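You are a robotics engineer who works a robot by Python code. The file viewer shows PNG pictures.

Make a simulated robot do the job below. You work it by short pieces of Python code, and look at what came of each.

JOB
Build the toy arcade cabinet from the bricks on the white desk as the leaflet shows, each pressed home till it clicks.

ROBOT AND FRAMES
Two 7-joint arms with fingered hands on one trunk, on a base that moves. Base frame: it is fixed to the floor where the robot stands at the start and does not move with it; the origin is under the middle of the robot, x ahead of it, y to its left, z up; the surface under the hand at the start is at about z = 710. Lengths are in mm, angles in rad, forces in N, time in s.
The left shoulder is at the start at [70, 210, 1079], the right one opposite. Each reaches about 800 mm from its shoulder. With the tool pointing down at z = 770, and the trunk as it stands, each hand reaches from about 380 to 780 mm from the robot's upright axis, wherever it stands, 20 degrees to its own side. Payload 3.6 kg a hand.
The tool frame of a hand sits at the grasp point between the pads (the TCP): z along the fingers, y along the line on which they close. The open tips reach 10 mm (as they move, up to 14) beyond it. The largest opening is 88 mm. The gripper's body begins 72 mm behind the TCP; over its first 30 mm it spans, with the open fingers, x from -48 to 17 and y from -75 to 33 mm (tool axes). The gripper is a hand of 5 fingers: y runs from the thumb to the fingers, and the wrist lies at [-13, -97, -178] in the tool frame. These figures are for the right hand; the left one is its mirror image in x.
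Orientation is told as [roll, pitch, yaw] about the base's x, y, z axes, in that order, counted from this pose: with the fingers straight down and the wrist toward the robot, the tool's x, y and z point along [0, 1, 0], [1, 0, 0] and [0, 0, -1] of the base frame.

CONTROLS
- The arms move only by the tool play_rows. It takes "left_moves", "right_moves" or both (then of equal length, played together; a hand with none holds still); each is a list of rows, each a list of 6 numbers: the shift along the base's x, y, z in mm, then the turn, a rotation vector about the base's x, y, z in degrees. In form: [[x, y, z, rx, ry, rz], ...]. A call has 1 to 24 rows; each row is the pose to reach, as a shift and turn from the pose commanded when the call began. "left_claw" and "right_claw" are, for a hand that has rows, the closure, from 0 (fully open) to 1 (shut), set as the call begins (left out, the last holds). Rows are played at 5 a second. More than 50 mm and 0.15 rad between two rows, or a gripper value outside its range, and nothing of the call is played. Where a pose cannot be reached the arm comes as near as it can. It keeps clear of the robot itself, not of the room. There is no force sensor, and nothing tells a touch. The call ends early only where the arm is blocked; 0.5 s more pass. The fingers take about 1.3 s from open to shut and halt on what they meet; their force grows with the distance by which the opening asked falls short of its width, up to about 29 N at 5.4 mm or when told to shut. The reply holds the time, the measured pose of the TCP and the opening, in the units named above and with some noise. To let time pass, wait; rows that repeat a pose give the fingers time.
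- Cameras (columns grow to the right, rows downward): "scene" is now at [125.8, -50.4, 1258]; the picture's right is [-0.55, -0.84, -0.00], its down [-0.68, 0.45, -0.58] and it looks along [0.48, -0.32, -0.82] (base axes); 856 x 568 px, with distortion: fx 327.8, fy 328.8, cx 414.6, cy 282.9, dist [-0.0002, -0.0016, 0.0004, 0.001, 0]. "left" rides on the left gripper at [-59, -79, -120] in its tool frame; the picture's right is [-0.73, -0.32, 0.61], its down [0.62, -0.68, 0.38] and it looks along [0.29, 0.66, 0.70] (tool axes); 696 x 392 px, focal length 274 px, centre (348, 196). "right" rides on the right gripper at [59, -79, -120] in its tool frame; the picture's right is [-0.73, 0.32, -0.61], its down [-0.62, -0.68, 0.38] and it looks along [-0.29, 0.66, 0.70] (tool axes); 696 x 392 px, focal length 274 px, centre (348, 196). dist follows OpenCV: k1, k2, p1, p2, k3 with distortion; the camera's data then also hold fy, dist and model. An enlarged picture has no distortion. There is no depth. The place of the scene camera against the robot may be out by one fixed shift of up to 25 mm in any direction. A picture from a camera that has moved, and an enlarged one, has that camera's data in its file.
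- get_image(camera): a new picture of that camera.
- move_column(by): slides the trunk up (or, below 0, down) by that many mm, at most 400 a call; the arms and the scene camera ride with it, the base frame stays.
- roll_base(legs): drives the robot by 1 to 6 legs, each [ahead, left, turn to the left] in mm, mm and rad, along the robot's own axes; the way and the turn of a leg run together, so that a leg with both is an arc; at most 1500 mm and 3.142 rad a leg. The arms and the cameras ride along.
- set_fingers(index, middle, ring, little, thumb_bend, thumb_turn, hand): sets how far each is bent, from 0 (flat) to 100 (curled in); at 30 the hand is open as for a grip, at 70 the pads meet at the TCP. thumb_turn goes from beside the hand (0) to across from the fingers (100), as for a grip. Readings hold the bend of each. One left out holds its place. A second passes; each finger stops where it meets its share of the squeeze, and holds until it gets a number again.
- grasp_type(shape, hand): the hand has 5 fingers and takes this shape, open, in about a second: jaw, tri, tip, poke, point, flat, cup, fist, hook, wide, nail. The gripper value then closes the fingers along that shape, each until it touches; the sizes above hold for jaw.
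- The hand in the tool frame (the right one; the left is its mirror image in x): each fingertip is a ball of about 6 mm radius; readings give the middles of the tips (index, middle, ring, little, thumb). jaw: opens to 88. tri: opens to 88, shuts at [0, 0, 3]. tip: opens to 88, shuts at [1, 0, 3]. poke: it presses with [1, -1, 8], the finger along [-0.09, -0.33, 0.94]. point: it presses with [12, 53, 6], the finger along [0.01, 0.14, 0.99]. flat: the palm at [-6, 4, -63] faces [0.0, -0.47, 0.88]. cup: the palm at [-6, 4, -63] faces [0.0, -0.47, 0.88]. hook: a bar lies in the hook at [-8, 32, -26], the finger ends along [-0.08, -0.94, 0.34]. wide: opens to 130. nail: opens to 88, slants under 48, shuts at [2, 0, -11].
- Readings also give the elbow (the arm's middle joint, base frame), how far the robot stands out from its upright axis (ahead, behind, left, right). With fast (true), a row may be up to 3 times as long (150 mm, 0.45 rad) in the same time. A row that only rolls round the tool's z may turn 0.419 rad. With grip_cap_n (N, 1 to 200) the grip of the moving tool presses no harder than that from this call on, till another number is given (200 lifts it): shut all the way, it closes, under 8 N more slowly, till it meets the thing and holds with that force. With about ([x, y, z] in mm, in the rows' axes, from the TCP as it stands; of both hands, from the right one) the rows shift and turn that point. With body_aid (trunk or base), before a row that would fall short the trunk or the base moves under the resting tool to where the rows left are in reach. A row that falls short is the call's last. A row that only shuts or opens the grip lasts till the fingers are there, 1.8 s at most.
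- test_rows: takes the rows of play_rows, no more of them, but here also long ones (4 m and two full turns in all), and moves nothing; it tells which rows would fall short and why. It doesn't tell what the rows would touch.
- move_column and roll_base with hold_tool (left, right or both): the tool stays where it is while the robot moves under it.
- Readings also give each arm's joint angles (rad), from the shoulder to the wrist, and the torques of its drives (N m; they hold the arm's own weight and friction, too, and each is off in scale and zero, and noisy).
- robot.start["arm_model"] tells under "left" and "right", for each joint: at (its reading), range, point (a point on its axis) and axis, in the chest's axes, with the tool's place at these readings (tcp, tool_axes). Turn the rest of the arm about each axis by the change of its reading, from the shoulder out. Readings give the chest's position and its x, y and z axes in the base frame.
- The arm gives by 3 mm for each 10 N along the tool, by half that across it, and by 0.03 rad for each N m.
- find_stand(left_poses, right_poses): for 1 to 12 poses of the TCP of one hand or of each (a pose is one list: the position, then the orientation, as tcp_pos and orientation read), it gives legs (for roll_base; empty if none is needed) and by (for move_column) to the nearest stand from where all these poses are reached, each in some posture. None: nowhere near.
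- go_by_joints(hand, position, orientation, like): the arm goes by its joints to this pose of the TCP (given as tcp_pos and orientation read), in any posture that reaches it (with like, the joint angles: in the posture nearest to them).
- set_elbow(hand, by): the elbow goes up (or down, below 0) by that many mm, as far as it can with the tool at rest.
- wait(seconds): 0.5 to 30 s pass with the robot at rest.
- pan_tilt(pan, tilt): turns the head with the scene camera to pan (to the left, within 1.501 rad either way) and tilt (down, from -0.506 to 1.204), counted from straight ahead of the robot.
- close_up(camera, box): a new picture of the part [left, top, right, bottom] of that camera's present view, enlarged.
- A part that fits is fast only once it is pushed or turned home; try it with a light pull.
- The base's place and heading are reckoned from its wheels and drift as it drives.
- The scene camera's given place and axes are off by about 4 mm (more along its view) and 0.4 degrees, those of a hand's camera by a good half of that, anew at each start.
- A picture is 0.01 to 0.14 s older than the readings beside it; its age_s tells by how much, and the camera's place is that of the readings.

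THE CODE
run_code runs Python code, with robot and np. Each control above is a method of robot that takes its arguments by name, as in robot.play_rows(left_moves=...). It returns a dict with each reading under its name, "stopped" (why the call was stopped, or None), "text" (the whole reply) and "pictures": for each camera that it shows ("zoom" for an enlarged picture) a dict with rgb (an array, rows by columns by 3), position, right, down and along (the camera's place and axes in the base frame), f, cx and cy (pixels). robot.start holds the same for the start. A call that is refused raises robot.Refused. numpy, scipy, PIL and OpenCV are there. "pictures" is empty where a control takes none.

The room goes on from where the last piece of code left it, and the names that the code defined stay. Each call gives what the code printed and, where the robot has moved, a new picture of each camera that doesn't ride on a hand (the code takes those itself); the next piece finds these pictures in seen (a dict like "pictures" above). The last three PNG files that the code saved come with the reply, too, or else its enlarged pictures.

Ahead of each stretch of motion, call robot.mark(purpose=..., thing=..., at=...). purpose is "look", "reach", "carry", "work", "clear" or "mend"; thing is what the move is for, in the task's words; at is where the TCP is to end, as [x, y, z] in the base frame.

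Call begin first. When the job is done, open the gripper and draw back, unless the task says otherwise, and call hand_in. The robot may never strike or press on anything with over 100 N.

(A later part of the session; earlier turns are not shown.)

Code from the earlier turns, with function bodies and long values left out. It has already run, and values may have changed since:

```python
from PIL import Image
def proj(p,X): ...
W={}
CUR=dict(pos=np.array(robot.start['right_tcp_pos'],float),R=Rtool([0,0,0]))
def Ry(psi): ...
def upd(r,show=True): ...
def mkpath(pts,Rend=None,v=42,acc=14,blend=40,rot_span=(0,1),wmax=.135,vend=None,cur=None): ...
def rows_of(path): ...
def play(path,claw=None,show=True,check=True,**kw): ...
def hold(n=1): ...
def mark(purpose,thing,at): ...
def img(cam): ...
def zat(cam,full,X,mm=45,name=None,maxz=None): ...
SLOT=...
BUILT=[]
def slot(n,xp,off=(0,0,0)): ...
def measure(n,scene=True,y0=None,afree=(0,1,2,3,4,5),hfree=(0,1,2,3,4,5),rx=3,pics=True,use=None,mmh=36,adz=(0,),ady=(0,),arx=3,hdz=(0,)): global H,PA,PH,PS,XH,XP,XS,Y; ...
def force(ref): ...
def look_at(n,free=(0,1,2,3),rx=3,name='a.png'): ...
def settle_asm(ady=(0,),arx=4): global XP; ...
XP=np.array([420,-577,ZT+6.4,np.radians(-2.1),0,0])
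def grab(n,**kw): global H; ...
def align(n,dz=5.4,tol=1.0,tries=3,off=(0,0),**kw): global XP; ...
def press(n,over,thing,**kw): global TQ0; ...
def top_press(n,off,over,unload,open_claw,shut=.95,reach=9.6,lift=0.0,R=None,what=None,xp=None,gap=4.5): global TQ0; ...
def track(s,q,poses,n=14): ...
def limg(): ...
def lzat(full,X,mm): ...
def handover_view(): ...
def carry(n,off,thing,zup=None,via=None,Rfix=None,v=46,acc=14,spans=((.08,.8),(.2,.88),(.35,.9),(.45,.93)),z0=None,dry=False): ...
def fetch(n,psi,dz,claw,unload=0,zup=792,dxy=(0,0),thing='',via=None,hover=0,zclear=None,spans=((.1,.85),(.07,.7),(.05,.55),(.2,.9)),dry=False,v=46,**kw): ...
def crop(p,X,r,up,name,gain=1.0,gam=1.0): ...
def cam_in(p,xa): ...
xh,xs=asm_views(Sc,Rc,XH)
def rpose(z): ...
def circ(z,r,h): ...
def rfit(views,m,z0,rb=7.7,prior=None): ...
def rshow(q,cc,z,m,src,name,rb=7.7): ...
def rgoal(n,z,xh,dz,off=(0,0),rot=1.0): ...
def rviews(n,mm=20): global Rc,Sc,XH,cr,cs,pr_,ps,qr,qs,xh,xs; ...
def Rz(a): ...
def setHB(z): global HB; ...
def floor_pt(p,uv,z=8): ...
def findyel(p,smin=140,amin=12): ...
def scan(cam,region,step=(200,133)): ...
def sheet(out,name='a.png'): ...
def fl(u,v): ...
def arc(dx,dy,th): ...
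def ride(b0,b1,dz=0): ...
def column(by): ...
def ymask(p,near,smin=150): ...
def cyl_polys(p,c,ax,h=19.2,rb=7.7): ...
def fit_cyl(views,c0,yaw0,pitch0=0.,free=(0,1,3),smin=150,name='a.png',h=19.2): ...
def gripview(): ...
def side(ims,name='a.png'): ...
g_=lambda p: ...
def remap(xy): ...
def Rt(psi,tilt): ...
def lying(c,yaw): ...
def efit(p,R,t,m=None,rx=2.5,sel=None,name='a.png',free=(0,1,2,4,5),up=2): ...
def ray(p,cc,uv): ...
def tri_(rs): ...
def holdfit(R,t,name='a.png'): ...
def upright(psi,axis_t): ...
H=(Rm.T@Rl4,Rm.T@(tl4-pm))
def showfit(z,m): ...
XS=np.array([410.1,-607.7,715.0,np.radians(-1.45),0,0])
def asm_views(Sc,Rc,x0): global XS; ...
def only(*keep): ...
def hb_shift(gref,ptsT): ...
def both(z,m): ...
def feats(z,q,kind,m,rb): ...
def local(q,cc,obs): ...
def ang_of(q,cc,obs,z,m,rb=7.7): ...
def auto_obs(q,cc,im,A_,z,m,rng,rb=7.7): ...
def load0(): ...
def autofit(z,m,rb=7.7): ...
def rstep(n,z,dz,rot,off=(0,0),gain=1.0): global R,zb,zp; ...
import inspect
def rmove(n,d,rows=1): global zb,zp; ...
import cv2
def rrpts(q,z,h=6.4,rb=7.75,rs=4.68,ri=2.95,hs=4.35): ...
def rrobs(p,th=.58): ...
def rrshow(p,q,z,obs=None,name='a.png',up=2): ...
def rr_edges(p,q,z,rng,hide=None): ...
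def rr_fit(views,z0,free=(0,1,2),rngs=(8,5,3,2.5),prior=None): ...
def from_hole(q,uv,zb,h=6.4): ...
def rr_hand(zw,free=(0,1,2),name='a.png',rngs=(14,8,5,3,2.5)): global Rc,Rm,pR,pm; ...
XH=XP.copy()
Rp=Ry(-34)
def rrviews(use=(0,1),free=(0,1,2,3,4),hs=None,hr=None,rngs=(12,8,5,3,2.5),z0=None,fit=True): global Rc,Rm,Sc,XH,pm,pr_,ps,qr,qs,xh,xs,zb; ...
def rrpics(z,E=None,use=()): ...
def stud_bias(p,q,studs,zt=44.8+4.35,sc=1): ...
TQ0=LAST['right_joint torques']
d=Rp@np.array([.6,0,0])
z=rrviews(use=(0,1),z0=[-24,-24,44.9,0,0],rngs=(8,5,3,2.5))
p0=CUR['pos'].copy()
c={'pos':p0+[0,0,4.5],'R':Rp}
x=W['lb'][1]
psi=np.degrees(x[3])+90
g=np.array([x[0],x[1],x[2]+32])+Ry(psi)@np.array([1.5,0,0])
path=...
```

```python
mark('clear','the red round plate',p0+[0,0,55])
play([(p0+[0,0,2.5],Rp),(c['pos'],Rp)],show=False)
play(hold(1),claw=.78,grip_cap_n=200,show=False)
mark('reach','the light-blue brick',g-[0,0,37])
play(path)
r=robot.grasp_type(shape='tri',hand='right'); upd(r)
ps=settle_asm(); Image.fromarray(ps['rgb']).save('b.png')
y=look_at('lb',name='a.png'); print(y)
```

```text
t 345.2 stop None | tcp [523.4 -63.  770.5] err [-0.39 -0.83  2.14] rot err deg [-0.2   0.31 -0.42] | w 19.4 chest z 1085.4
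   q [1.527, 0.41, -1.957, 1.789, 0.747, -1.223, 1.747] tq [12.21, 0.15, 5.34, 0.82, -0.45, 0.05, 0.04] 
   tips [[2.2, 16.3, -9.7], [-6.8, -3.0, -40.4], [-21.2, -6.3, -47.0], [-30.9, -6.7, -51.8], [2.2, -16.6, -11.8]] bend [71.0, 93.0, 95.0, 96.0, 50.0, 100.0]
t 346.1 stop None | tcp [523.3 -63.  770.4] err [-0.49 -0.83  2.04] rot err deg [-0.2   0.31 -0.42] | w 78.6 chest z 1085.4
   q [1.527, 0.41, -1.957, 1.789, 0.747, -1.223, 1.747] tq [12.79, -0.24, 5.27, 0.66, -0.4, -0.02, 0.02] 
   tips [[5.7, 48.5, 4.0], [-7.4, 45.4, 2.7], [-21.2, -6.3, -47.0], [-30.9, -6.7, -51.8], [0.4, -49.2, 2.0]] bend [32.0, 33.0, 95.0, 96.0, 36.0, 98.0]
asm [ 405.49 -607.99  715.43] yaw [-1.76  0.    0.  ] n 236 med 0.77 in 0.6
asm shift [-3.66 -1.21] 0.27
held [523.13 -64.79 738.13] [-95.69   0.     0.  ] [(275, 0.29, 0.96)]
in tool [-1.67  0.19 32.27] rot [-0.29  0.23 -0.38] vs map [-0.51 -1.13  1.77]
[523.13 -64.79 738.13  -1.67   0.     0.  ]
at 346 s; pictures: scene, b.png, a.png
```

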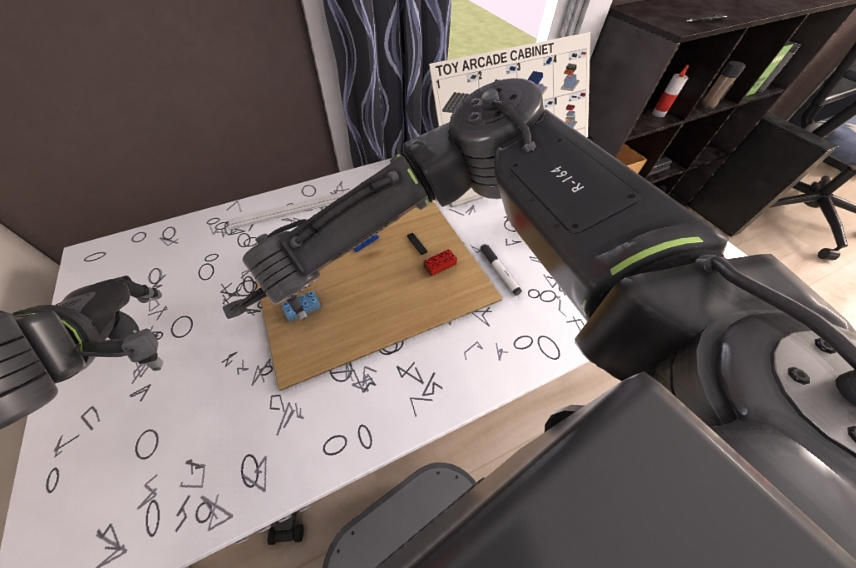

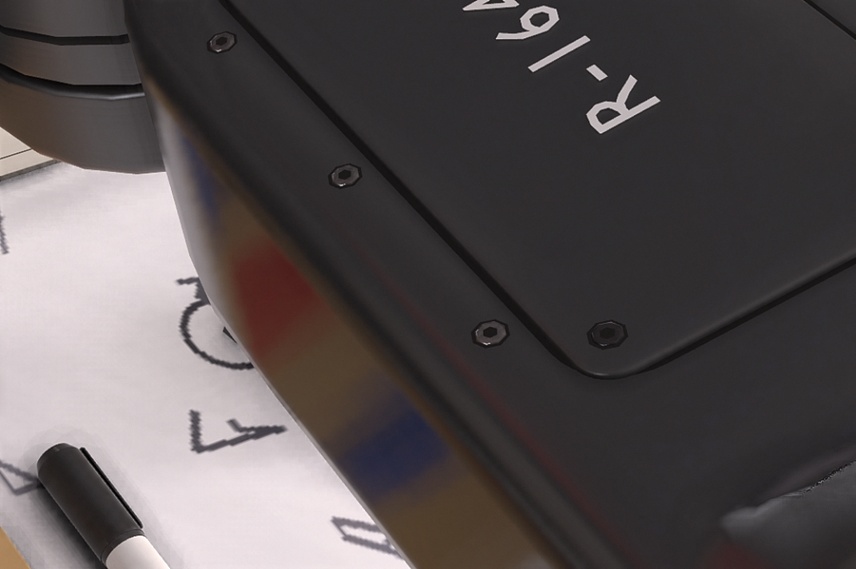

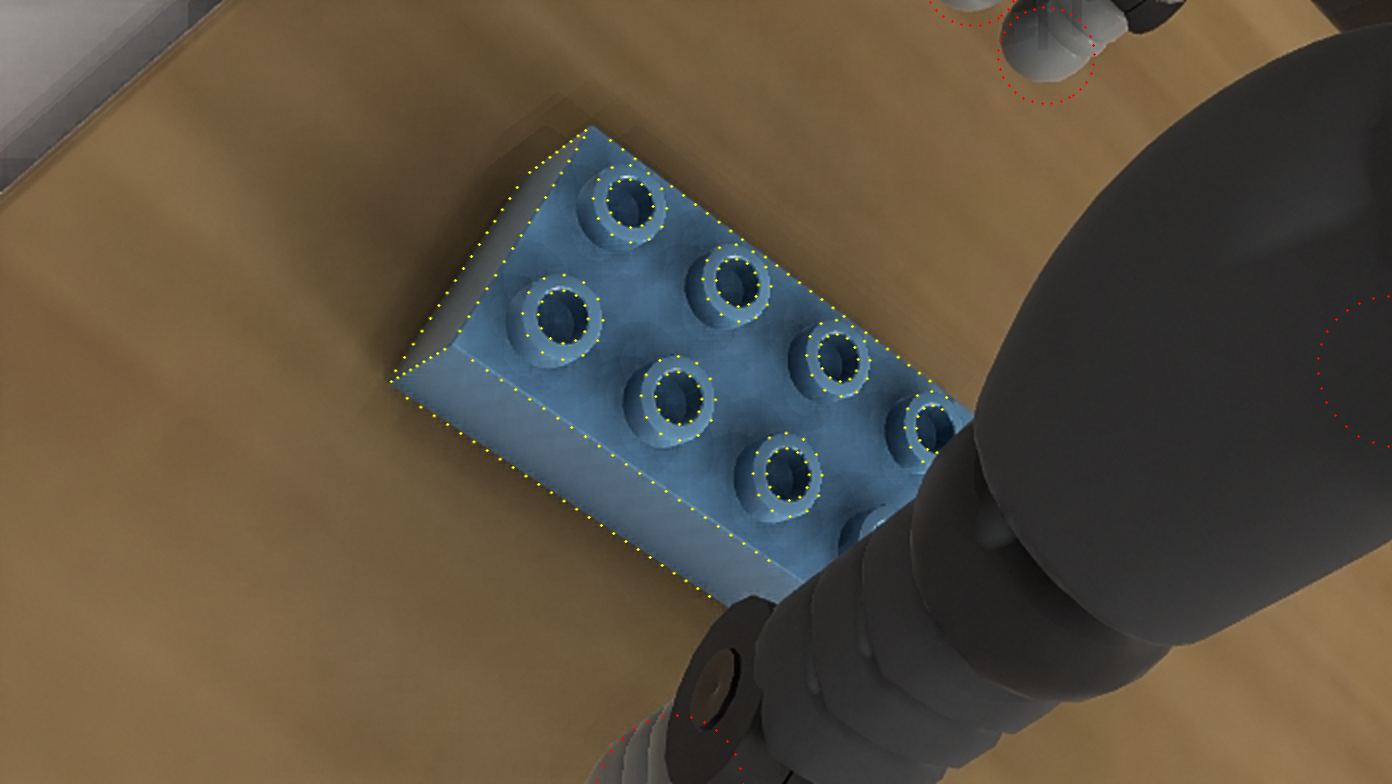

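```python
XP[:]=[409.15,-606.78,715.43,np.radians(-2.03),0,0]
W['lb'][1][:]=y
p0=CUR['pos'].copy(); R=CUR['R'].copy(); d=np.array([0,-.2,-36.8])
play([(p0+d*s,R) for s in (.15,.42,.72,.92,1)],claw=.47)
W['lb'][1][2]=737.0
y=grab('lb',grip_cap_n=200); print(H)
```

```text
t 347.8 stop None | tcp [522.5 -62.5 732.9] err [-1.29 -0.13  1.34] rot err deg [-0.2   0.31 -0.42] | w 45.0 chest z 1085.4
   q [1.443, 0.391, -1.977, 1.724, 0.667, -1.183, 1.768] tq [12.69, 0.11, 5.22, 0.9, -0.41, 0.01, 0.05] 
   tips [[7.0, 29.3, 2.9], [-6.8, 29.1, 2.8], [-20.5, -6.7, -45.4], [-29.3, -7.5, -52.2], [0.4, -29.3, 1.5]] bend [49.0, 49.0, 95.0, 96.0, 50.0, 100.0]
t 349.4 stop None | tcp [522.5 -62.6 733. ] err [-1.29 -0.23  1.44] rot err deg [-0.2   0.31 -0.42] | w 22.5 chest z 1085.4
   q [1.443, 0.391, -1.977, 1.724, 0.667, -1.185, 1.768] tq [12.86, 0.07, 5.02, 0.83, -0.41, 0.0, 0.04] 
   tips [[6.9, 17.9, 3.7], [-6.4, 18.1, 3.6], [-21.0, -6.0, -50.9], [-29.6, -7.0, -55.2], [0.7, -19.5, 2.0]] bend [59.0, 59.0, 99.0, 100.0, 56.0, 100.0]
held [522.05 -63.42 738.6 ] [-96.39  -0.49  -0.34] [(179, 0.27, 0.94)]
in tool [-0.89 -0.39 -5.59] rot [-0.68 -0.22  0.32] vs map [-1.08  1.37  1.6 ]
(array([[-1.  , -0.01,  0.  ],
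       [-0.01,  1.  , -0.01],
       [-0.  , -0.01, -1.  ]]), array([-0.89, -0.39, -5.59]))
at 349 s; pictures: scene, c.png
```

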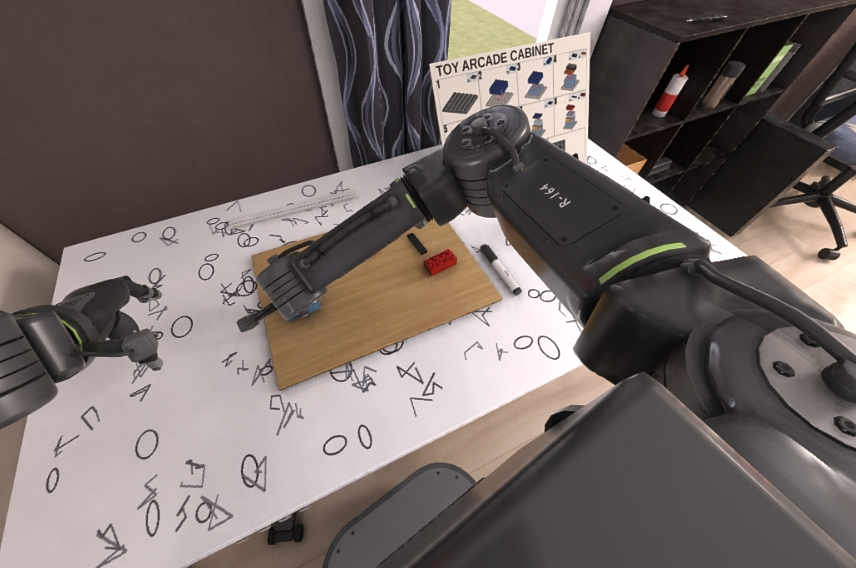

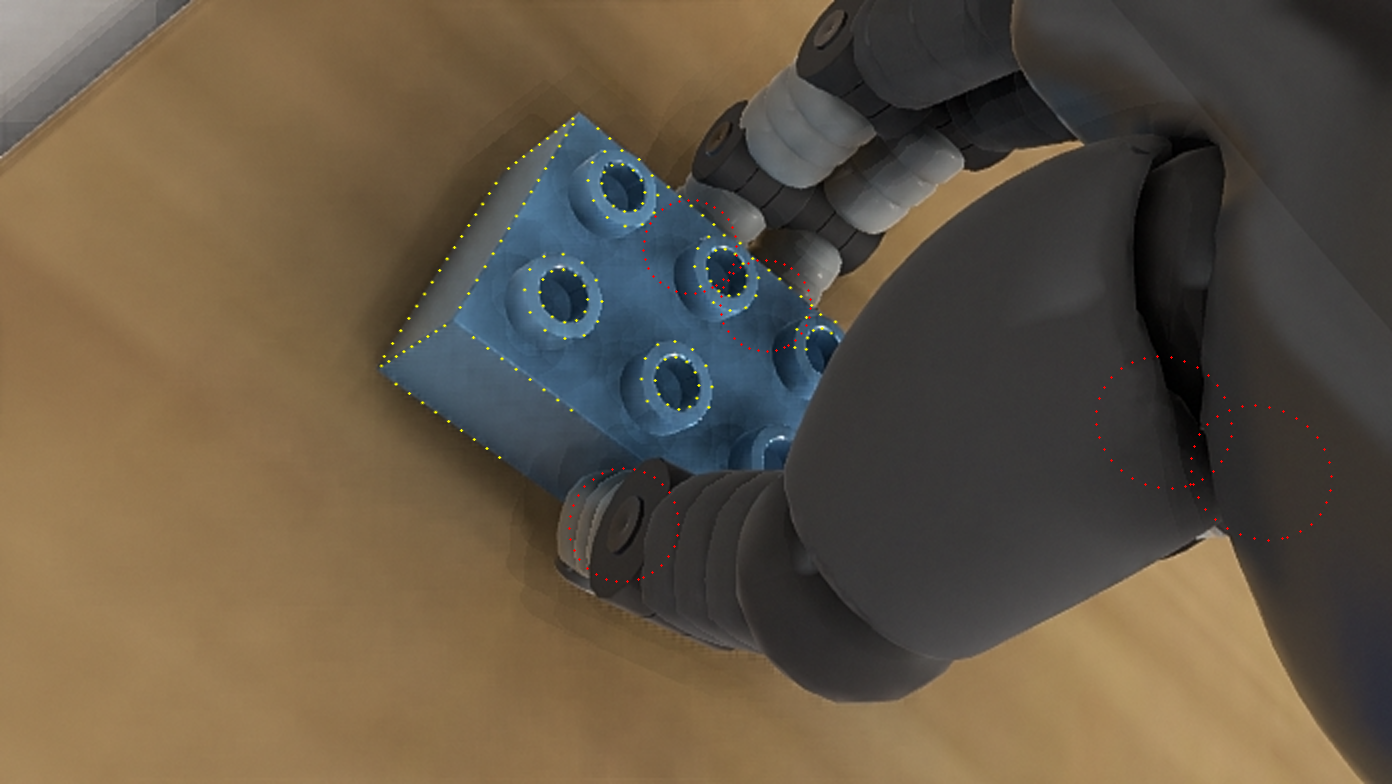

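```python
XH=XP.copy()
carry('lb',(0,0,8),'the light-blue brick')
measure('lb')
```

```text
[ 425.49 -606.45  794.64] [ 0.22  0.68 -1.71]
(0.08, 0.8) 19 every row is in reach
right fingertips at the last pose, as now bent (base frame): [[443.0, -600.0, 791.0], [443.0, -613.0, 791.0], [419.0, -627.0, 84
t 354.5 stop None | tcp [ 424.8 -608.5  793.3] err [-0.69 -2.05 -1.34] rot err deg [ 0.13  0.29 -0.47] | w 22.1 chest z 1082.7
   q [1.669, 1.602, -2.021, 1.408, 1.827, -0.611, -0.318] tq [5.57, -0.75, 5.7, 0.24, -0.04, 0.57, 0.08] 
   tips [[6.9, 17.9, 3.7], [-6.4, 18.1, 3.6], [-20.2, -5.2, -54.4], [-31.0, -6.1, -59.6], [0.7, -19.5, 2.0]] bend [59.0, 59.0, 100.0, 100.0, 56.0, 100.0]
held [ 424.33 -609.2   799.16] [-92.3    0.37   0.53] [(181, 0.27, 0.91)]
asm [ 409.03 -607.75  714.54] yaw [-2.23  0.23  0.11] n 1200 med 0.35 in 0.9
hand only: REL lb top [-0.82 -0.52  7.85] bottom [-0.97 -0.48  7.85] rot [ 0.13  0.43 -0.07]
asm [ 409.39 -607.02  715.25] yaw [-1.98  0.23  0.11] n 1041 med 0.44 in 0.88
held [ 424.1  -609.12  799.42] [-92.41   0.38   0.72] [(181, 0.31, 0.9), (278, 0.31, 0.91)]
both:      REL lb top [-1.05 -0.45  8.11] bottom [-1.26 -0.41  8.11] rot [ 0.13  0.62 -0.18]
in hand [-0.61 -0.78 -6.11] asm moved [-0.12 -0.97 -0.89] -0.2
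at 355 s; pictures: scene, b.png, a.png
```

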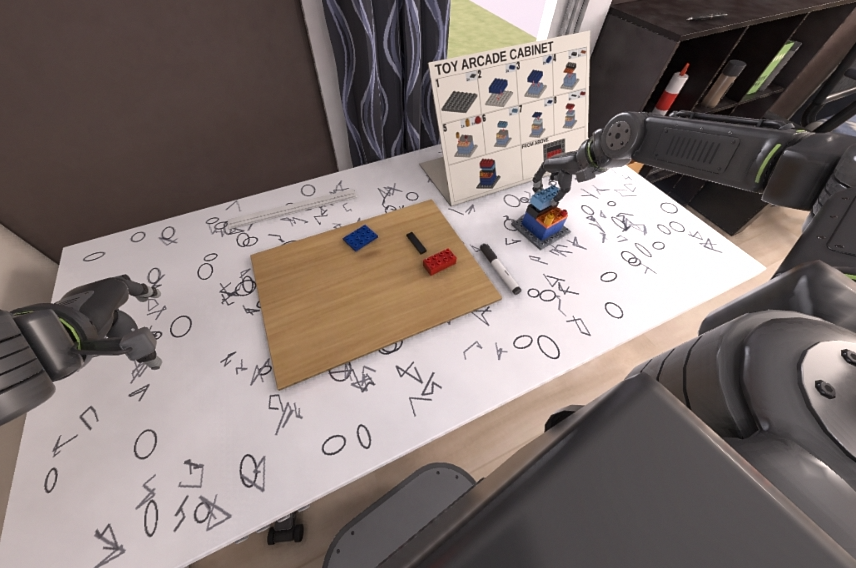

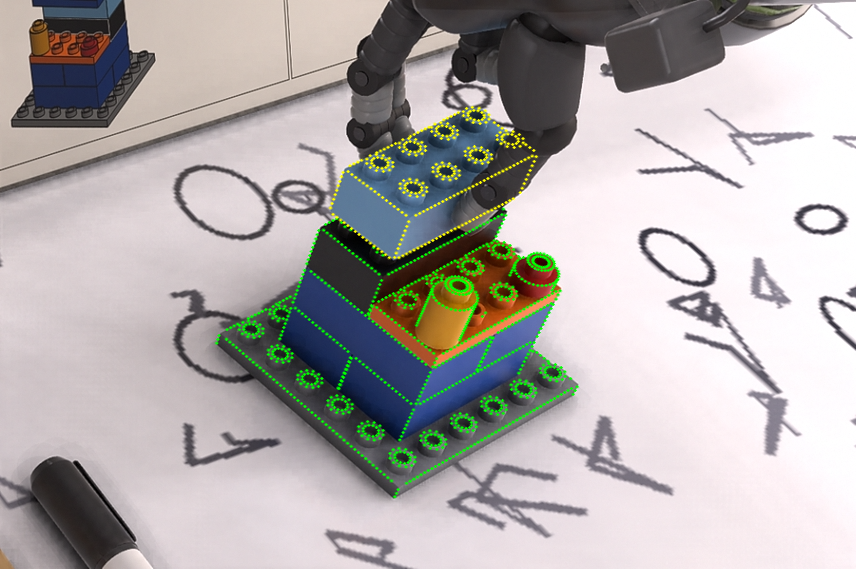

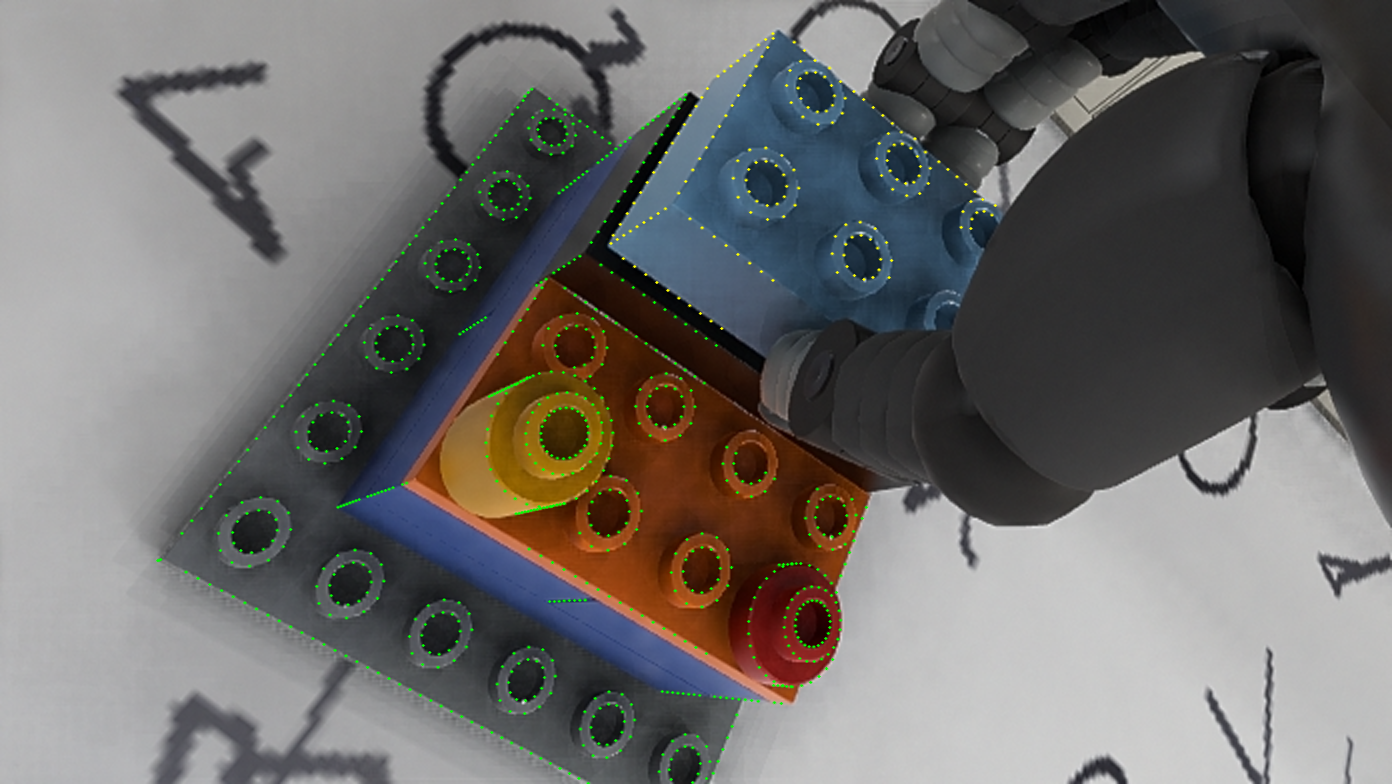

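```python
ok=align('lb',dz=5.4,tol=.7,tries=2); print(ok)
```

```text
move [ 1.13  0.41 -2.7 ]
held [ 425.28 -607.44  797.6 ] [-94.29  -0.17   1.25] [(180, 0.25, 0.91)]
asm [ 408.13 -606.92  715.46] yaw [-2.25  0.13  0.01] n 1177 med 0.35 in 0.91
hand only: REL lb top [1.13 0.34 5.34] bottom [0.72 0.22 5.35] rot [-0.37  1.22 -2.04]
asm [ 409.1  -606.59  715.59] yaw [-1.95  0.13  0.01] n 1036 med 0.44 in 0.88
held [ 425.03 -607.33  797.9 ] [-94.38  -0.11   1.58] [(182, 0.25, 0.84), (276, 0.33, 0.92)]
both:      REL lb top [0.87 0.44 5.64] bottom [0.35 0.34 5.65] rot [-0.32  1.55 -2.12]
in hand [-1.13  0.01 -6.  ] asm moved [-0.89  0.83  0.03] -0.03
move [-0.77 -0.37 -0.24]
held [ 425.16 -606.71  795.99] [-91.49   0.83   0.14] [(184, 0.24, 0.91)]
asm [ 408.15 -605.68  715.08] yaw [-2.24  0.21  0.11] n 1198 med 0.37 in 0.91
hand only: REL lb top [ 0.87 -0.06  4.14] bottom [0.85 0.14 4.14] rot [0.62 0.06 0.76]
asm [ 409.39 -606.99  715.31] yaw [-2.    0.21  0.11] n 1024 med 0.43 in 0.87
held [ 424.88 -606.61  796.34] [-91.55   0.79   0.41] [(184, 0.28, 0.91), (276, 0.27, 0.95)]
both:      REL lb top [0.58 0.02 4.49] bottom [0.48 0.22 4.49] rot [0.57 0.32 0.7 ]
in hand [-0.9   0.49 -5.93] asm moved [ 0.02  1.24 -0.35] 0.01
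True
at 356 s; pictures: scene, a.png
```

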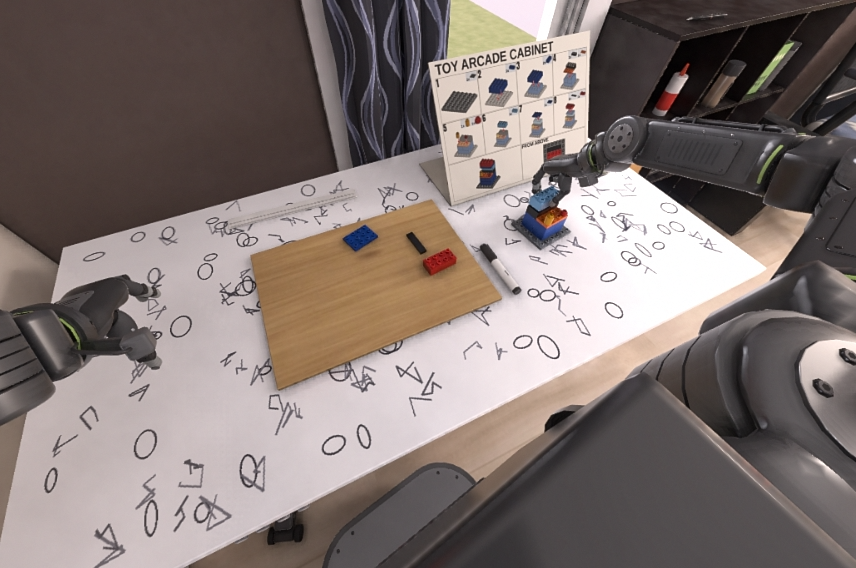

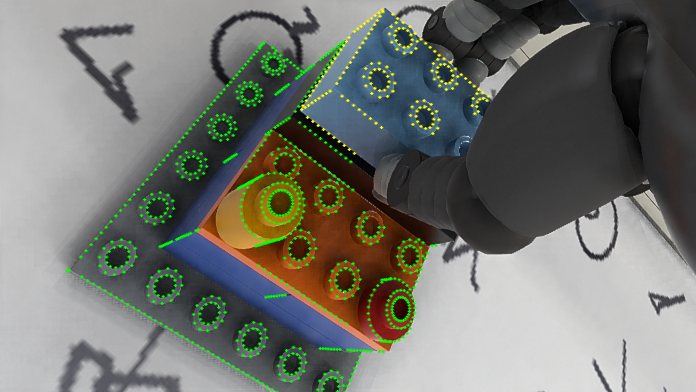

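```python
press('lb',2.5,'the light-blue brick')
```

```text
[-0.5  -0.17 -6.99]
t 357.2 stop None | tcp [ 425.  -606.3  788.2] err [-0.35  0.28  3.49] rot err deg [-0.37  0.2  -0.19] | w 21.6 chest z 1083.3
   q [1.648, 1.6, -2.039, 1.395, 1.943, -0.552, -0.457] tq [2.14, -0.9, 2.08, 0.05, -0.12, -0.06, 0.06] 
   tips [[7.3, 16.3, 2.8], [-14.1, 18.2, 2.7], [-20.9, -4.5, -55.6], [-31.2, -5.6, -58.6], [2.3, -18.6, 1.5]] bend [61.0, 59.0, 100.0, 100.0, 56.0, 100.0]
F [ 1.56 -0.92 -9.01]
held [ 424.91 -606.83  794.63] [-94.16  -0.22  -0.72] [(187, 0.23, 0.92)]
asm [ 408.66 -605.56  714.89] yaw [-4.05  0.15  0.16] n 1156 med 0.36 in 0.91
hand only: REL lb top [0.06 0.08 2.98] bottom [ 0.36 -0.03  2.98] rot [-0.3  -0.91 -0.11]
asm [ 409.13 -605.56  715.2 ] yaw [-3.93  0.15  0.16] n 1015 med 0.43 in 0.88
held [ 424.59 -606.72  794.98] [-94.2   -0.18  -0.4 ] [(186, 0.23, 0.87), (281, 0.28, 0.91)]
both:      REL lb top [-0.27  0.16  3.33] bottom [-0.07  0.06  3.34] rot [-0.28 -0.58 -0.16]
in hand [-0.42 -0.26 -6.79] asm moved [ 0.53  1.36 -0.54] -1.79
at 357 s; pictures: scene, b.png, a.png
```

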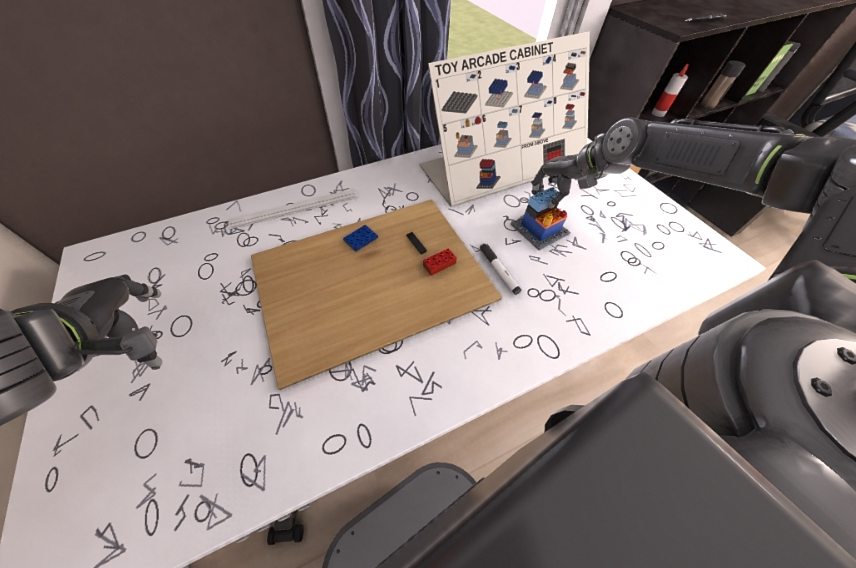

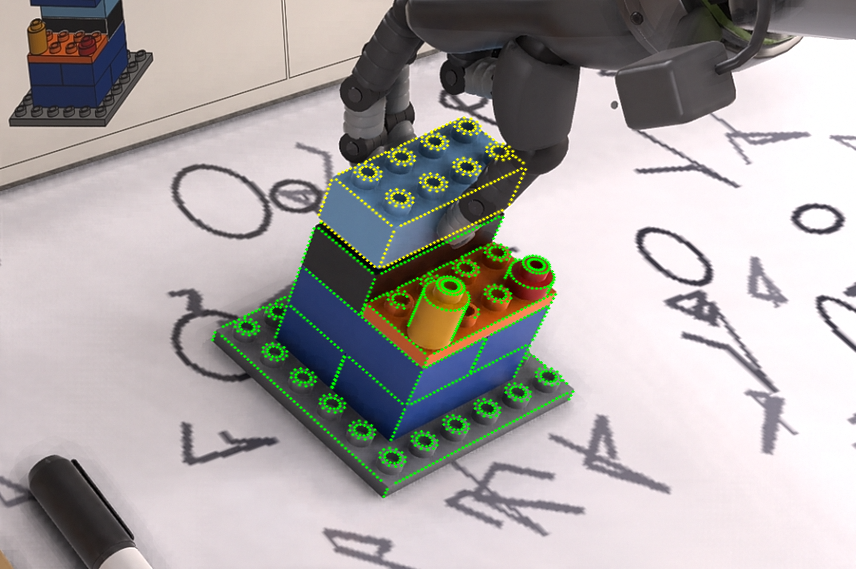

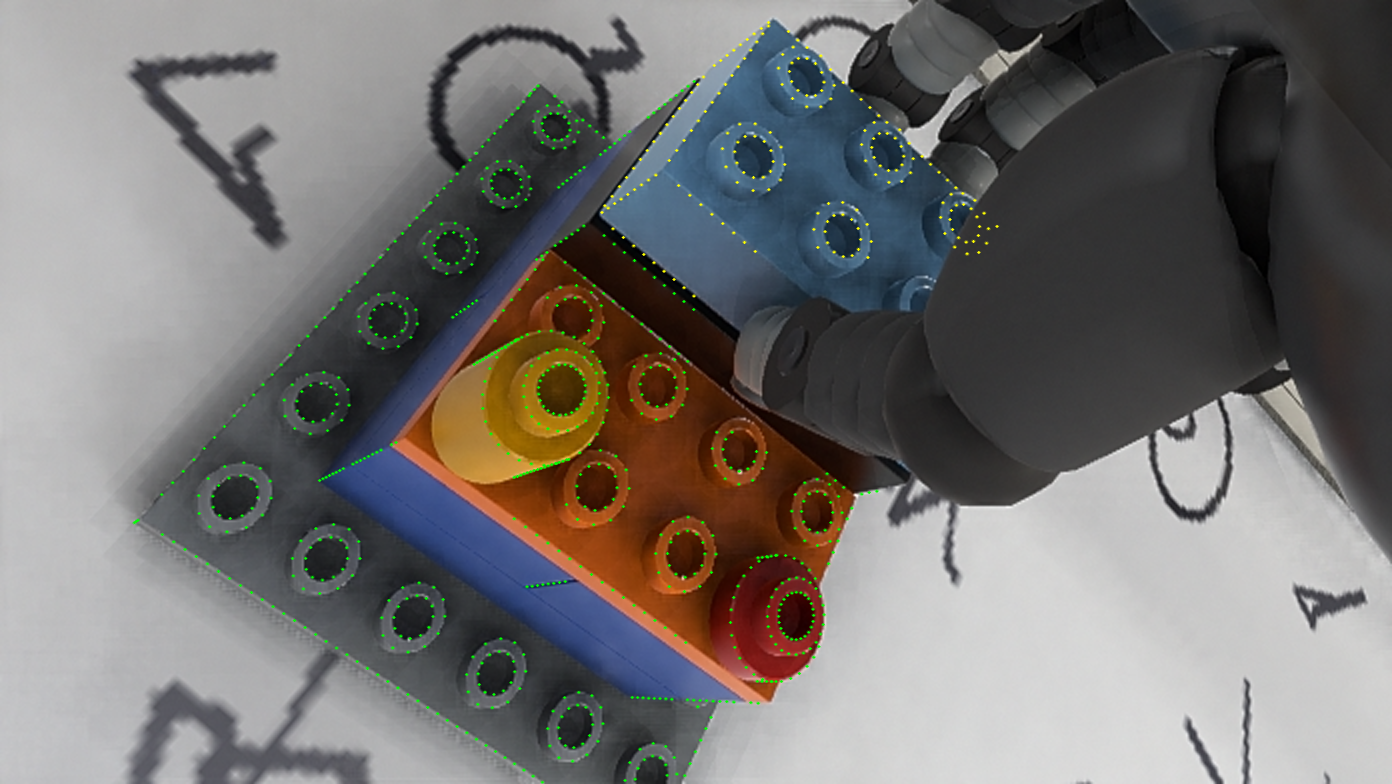

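```python
XP[:2]=XH[:2]; XP[3]=XH[3]
top_press('lb',(0,0),18,3.5,.45,lift=3.2,R=Ry(-4),what='press the light-blue brick home',gap=5.5)
def check_seat(n,off=(0,0,0),**kw):
    y0=None
    Rs,ts=slot(n,XP,off); y0=np.r_[ts,np.radians(SLOT[n][3] if len(SLOT[n])>3 else 0)+XP[3],0,0]
    return measure(n,y0=y0,hdz=(0,1.5,3),**kw)
print(SLOT['lb']); check_seat('lb')
```

```text
t 362.9 stop None | tcp [ 425.8 -605.1  804.4] err [ 1.18  1.59 13.02] rot err deg [-0.54 -0.25 -0.53] | w 3.9 chest z 1085.4
   q [1.635, 1.613, -1.965, 1.438, 1.74, -0.6, -0.211] tq [-4.94, -1.54, -5.55, 2.16, -0.07, -2.68, -0.01] 
   tips [[6.6, 5.8, 2.4], [-7.4, 7.0, 2.1], [-20.4, -5.4, -47.6], [-31.1, -6.7, -52.1], [-2.6, -5.4, 1.8]] bend [71.0, 70.0, 95.0, 96.0, 69.0, 100.0]
F [ -0.38   4.08 -27.81]
(16, 0, 76.8, -90)
held [ 425.32 -605.88  790.66] [-89.13  -0.49   0.04] [(167, 0.4, 0.8)]
asm [ 408.79 -605.78  714.  ] yaw [0.62 0.16 0.19] n 1233 med 0.39 in 0.93
hand only: REL lb top [ 0.27 -0.07 -0.09] bottom [ 0.32 -0.28 -0.09] rot [-0.65 -0.14  0.25]
asm [ 409.14 -606.37  715.03] yaw [0.78 0.16 0.19] n 1037 med 0.39 in 0.9
held [ 425.13 -605.83  790.79] [-89.28  -0.25   0.14] [(199, 0.34, 0.8), (255, 0.34, 0.87)]
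both:      REL lb top [ 0.09 -0.01  0.05] bottom [ 0.1  -0.15  0.05] rot [-0.41 -0.04  0.1 ]
in hand [-0.66 -0.68 13.61] asm moved [ 0.13 -0.22 -1.43] 4.67
at 363 s; pictures: scene, b.png, a.png
```

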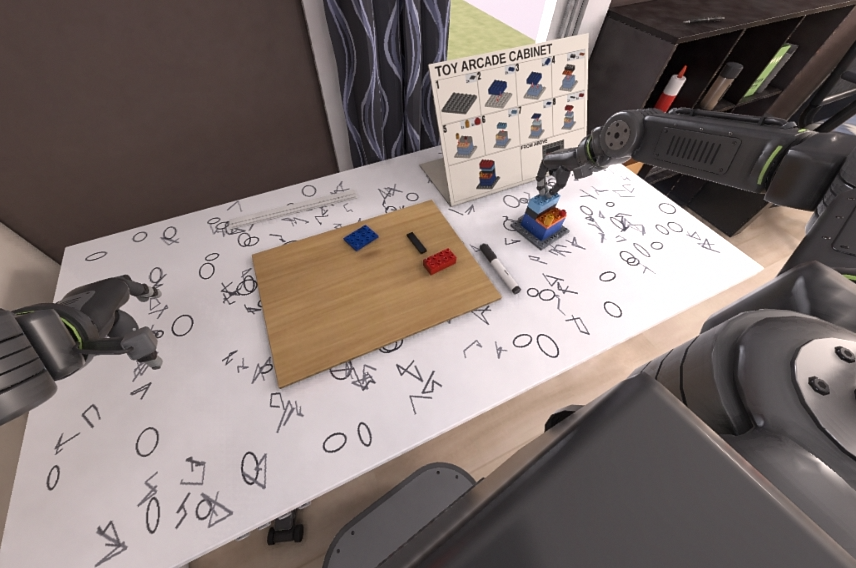

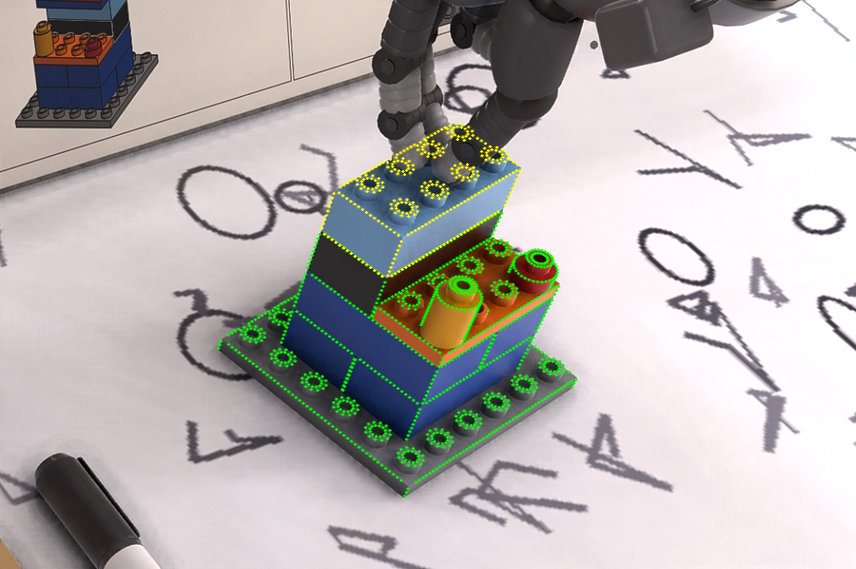

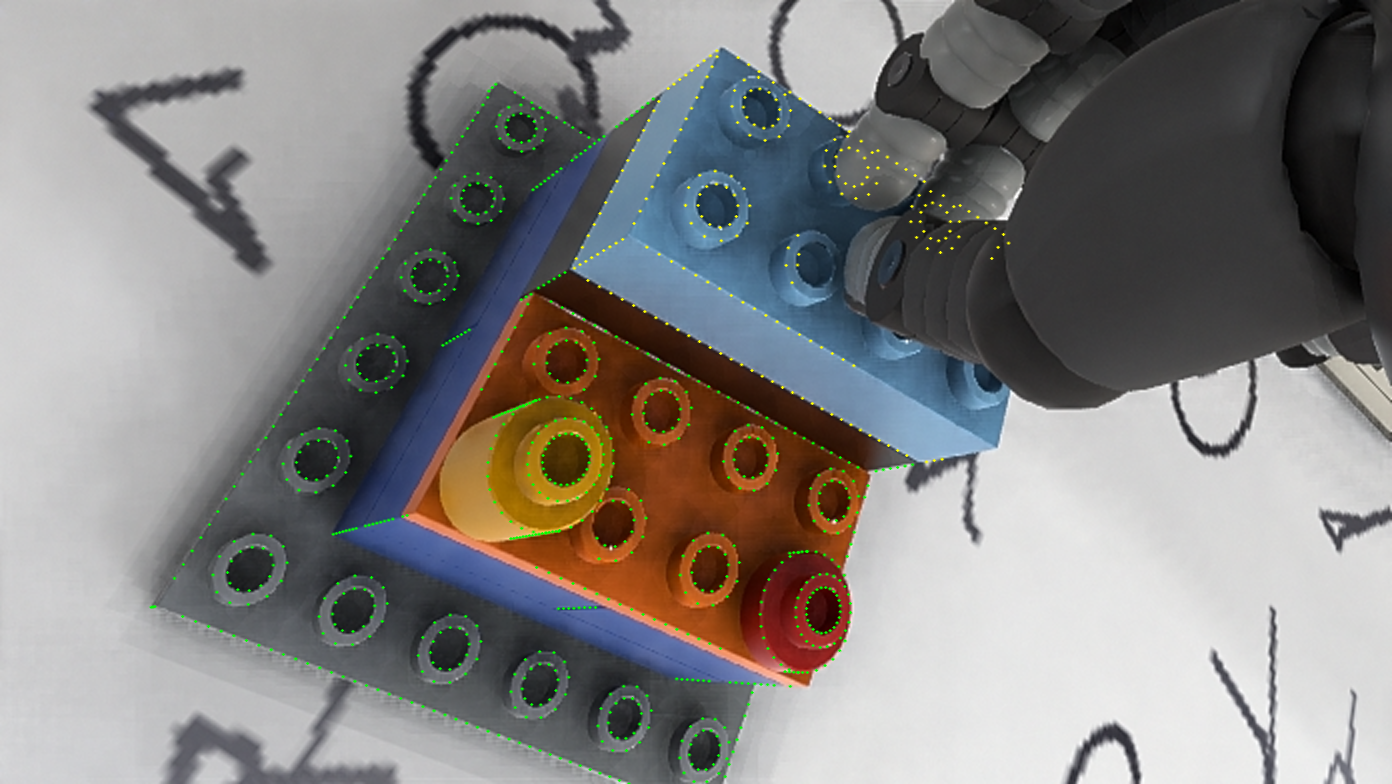

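```python
BUILT.append('lb'); XP[:2]=(XH[:2]+XS[:2])/2 if 0 else [409.0,-606.1]; XP[3]=np.radians(.7)
Sc=img('scene'); pz=zat('scene',Sc,[560,-400,715],110)
im=pz['rgb'].copy()
def dots(im,p,P,col,r=1):
    for u,v in proj(p,np.array(P,float)):
        if abs(u)<5000 and abs(v)<5000: cv2.circle(im,(int(u+.5),int(v+.5)),r,col,-1)
B=np.array([(708.7,-25),(397.5,32.8),(318,-393),(630,-457)])
for i in range(4): dots(im,pz,[np.r_[B[i]+(B[(i+1)%4]-B[i])*s,717.2] for s in np.linspace(0,1,60)],(0,255,0))
Image.fromarray(im).resize((1712,1136),Image.BICUBIC).save('a.png'); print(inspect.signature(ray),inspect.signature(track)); only('a.png')
```

```text
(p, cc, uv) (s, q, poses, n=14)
at 363 s; pictures: a.png
```

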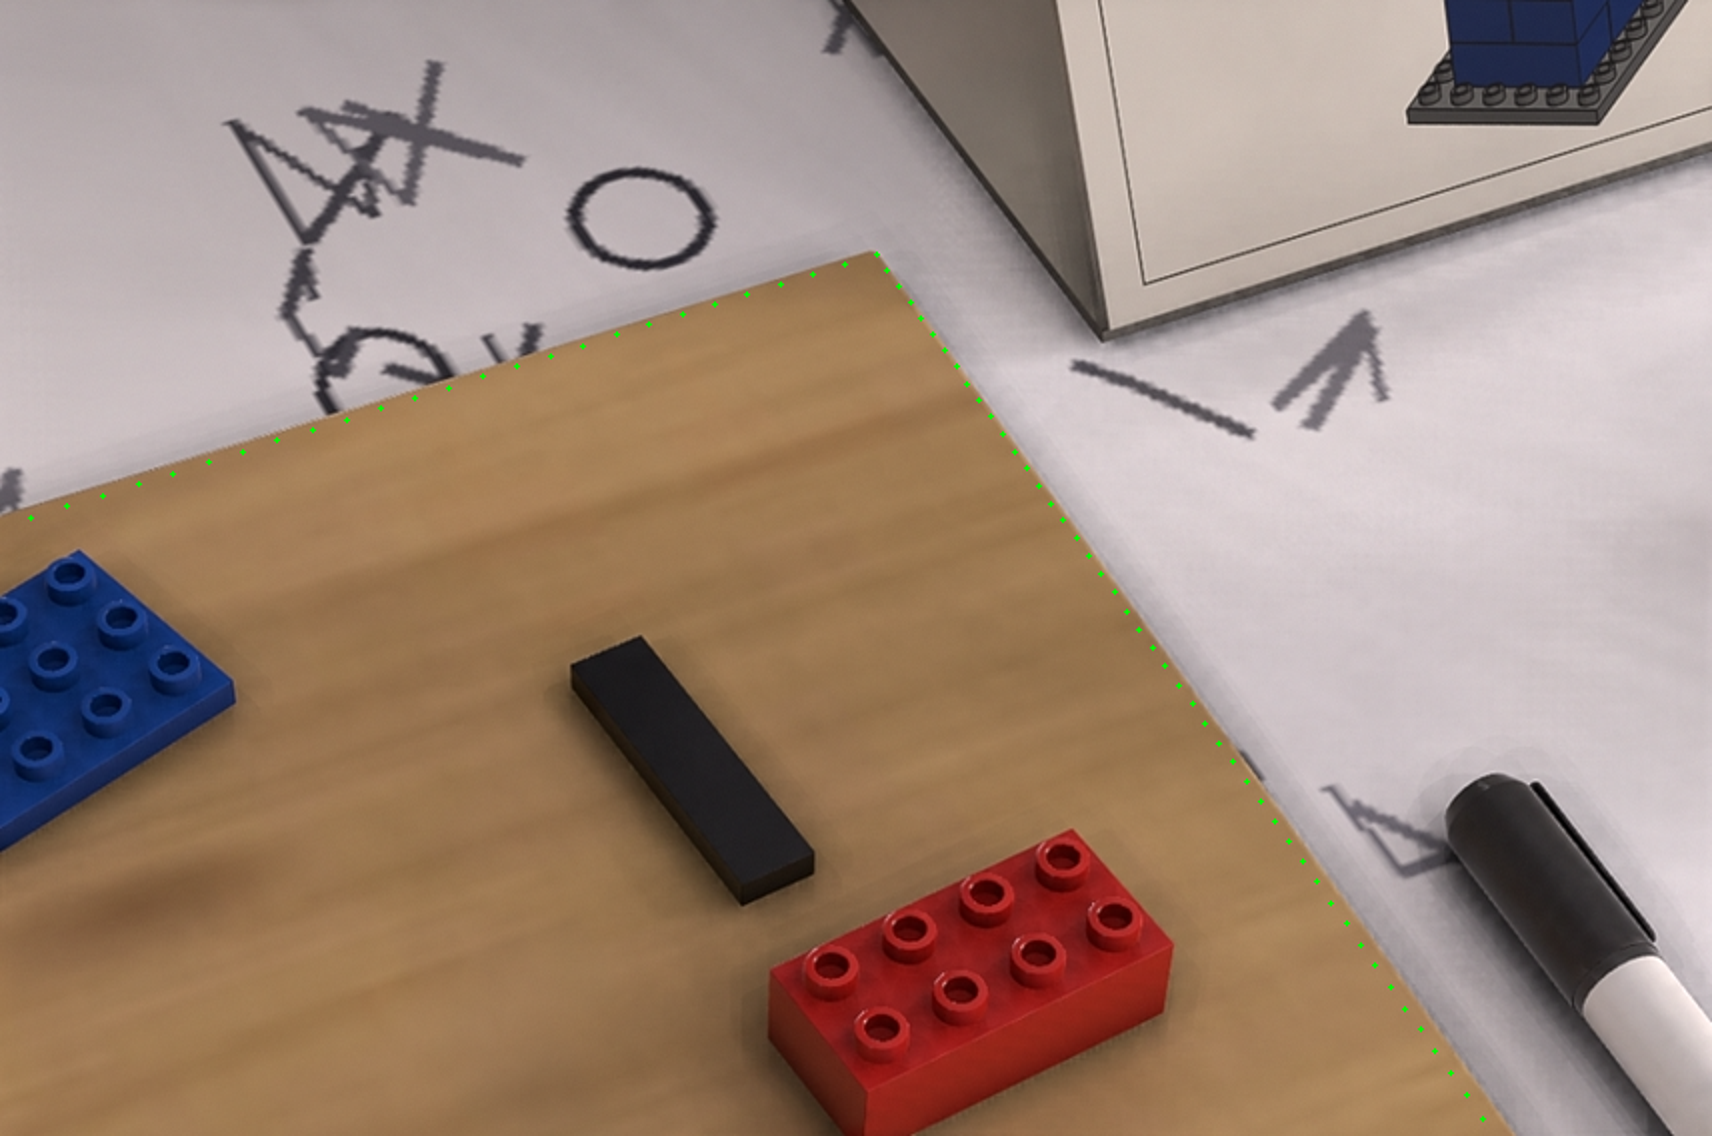

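```python
def onplane(p,uv,z,up=2):
    u,v=uv[0]/up-.5,uv[1]/up-.5; d=p['along']+p['right']*(u-p['cx'])/p['f']+p['down']*(v-p['cy'])/p['f']; return p['position']+d*(z-p['position'][2])/d[2]
E0,E1=onplane(pz,(876,250),717.2),onplane(pz,(1509,1136),717.2); print(E0,E1,np.degrees(np.arctan2(*(E0-E1)[1::-1])))
print('leaflet',onplane(pz,(1104,341),709),onplane(pz,(1712,152),709),'pen',onplane(pz,(1480,790),718))
print('tile',[onplane(pz,uv,723.6).round(1) for uv in ((571,664),(641,636),(814,851),(742,882))])
print('bp',[onplane(pz,uv,723.6).round(1) for uv in ((79,550),(234,682))],W['bp'][0])
x=W['bp'][1]; psi0=np.degrees(x[3])+90; R0_=Ry(psi0)
g0=np.array([x[0],x[1],727.7])-R0_@np.array([18,0,0]); print(g0)
e=(E0-E1)/np.linalg.norm(E0-E1); nrm=np.array([-e[1],e[0],0]); psi1=np.degrees(np.arctan2(e[1],e[0])); R1=Ry(psi1)
Pe=E0+e*((556-E0[0])/e[0]); g1=Pe+nrm*(4.5-18); g1[2]=727.7; print(Pe,g1,psi1)
cur={'pos':g0,'R':R0_}
drag=mkpath([[612,-330,727.7],[600,-390,727.7],g1],R1,rot_span=(0,.6),v=22,acc=7,vend=4,blend=40,cur=cur); print(len(drag))
# clearance of plate corners and thumb from tile
T=np.array([onplane(pz,uv,723.6)[:2] for uv in ((571,664),(641,636),(814,851),(742,882))],np.float32)
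for p,R in drag:
    pts=[p+R@np.array([a,b,0]) for a in np.linspace(-14,50,9) for b in(-24,24)]+[p+R@np.array([0,-37,0])]
    print(np.round(p[:2]),round(min(-cv2.pointPolygonTest(T,(float(q[0]),float(q[1])),True) for q in pts),1),end='; ')
print(); print(robot.test_rows(right_moves=rows_of([(CUR['pos']+[0,0,30],CUR['R']),(g0+[0,0,70],R0_),(g0,R0_)]+drag))['text'][:300])
```

```text
[ 631.26 -457.71  717.2 ] [ 381.45 -408.57  717.2 ] -11.128330022970351
leaflet [ 588.78 -485.42  709.  ] [ 560.1  -630.66  709.  ] pen [ 444.61 -458.27  718.  ]
tile [array([ 564.2, -335.4,  723.6]), array([ 562.6, -350.3,  723.6]), array([ 499.9, -345.1,  723.6]), array([ 501.4, -330.1,  723.6])]
bp [array([ 644.2, -274.6,  723.6]), array([ 596.9, -280.9,  723.6])] {'nx': 4, 'ny': 3, 'h': 6.4, 'studs': True, 'rnd': False}
[ 619.08 -264.26  727.7 ]
[ 556.  -442.9  717.2] [ 553.39 -456.15  727.7 ] -11.128330022970351
14
[ 619. -269.] 59.4; [ 617. -279.] 50.1; [ 616. -296.] 36.8; [ 613. -317.] 21.8; [ 610. -338.] 8.9; [ 606. -358.] 7.7; [ 601. -378.] 18.8; [ 592. -398.] 14.4; [ 582. -415.] 12.4; [ 572. -429.] 25.5; [ 564. -440.] 37.3; [ 559. -449.] 45.9; [ 555. -454.] 51.4; [ 553. -456.] 53.8; 
every row is in reach
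right fingertips at the last pose, as now bent (base frame): [[559.0, -450.0, 726.0], [558.0, -464.0, 726.0], [543.0, -475.0, 775.0], [540.0, -485.0, 780.0], [547.0, -457.0, 726.0]]
at 363 s; pictures: scene
```

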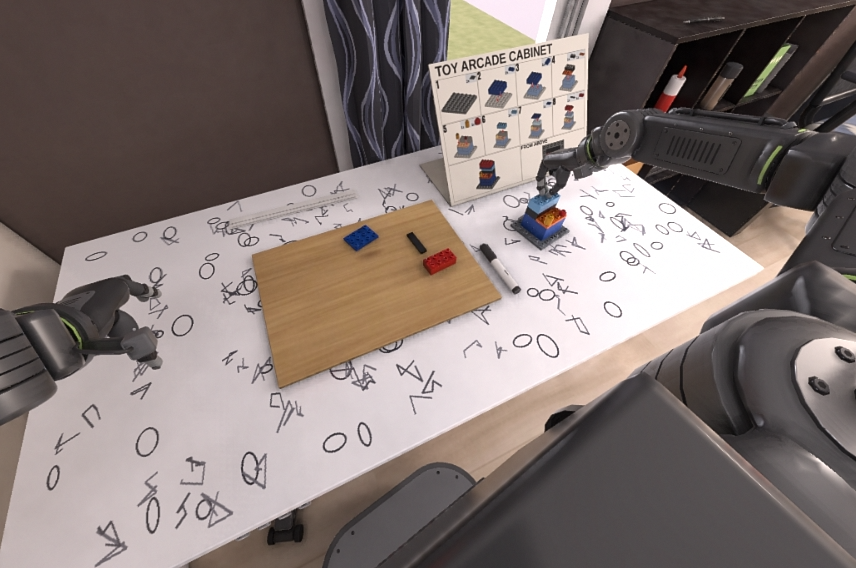

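```python
g=fetch('bp',psi0,4.1,.33,unload=19,zup=795,dxy=(-18,0),thing='the blue plate',hover=14,zclear=835)
y=look_at('bp',name='a.png'); print(y)
Sc=img('scene'); Image.fromarray(zat('scene',Sc,XP[:3]+[0,0,45],80)['rgb']).save('b.png')
```

```text
(0.1, 0.85) 15 every row is in reach
right fingertips at the last pose, as now bent (base frame): [[623.0, -257.0, 740.0], [627.0, -270.0, 740.0], [616.0, -286.0, 789.0], [616
t 368.6 stop None | tcp [ 619.1 -264.7  743.9] err [ 0.02 -0.44  2.24] rot err deg [-0.25  0.14 -0.56] | w 58.4 chest z 1080.9
   q [1.484, 0.761, -1.955, 1.393, 1.056, -0.606, 0.853] tq [13.44, -0.07, 5.15, 0.18, -0.16, 0.57, 0.04] 
   tips [[7.4, 34.9, 2.9], [-6.5, 35.7, 3.4], [-20.4, -5.4, -47.6], [-31.1, -6.7, -52.1], [0.1, -35.4, 3.4]] bend [43.0, 43.0, 95.0, 96.0, 43.0, 99.0]
held [ 615.17 -246.81  724.96] [-82.77   0.     0.  ] [(384, 0.24, 0.89)]
in tool [18.31 -1.69 18.87] rot [-0.17  0.23 -0.3 ] vs map [-1.57 -0.4   1.39]
[ 615.17 -246.81  724.96   -1.44    0.      0.  ]
at 369 s; pictures: scene, a.png, b.png
```

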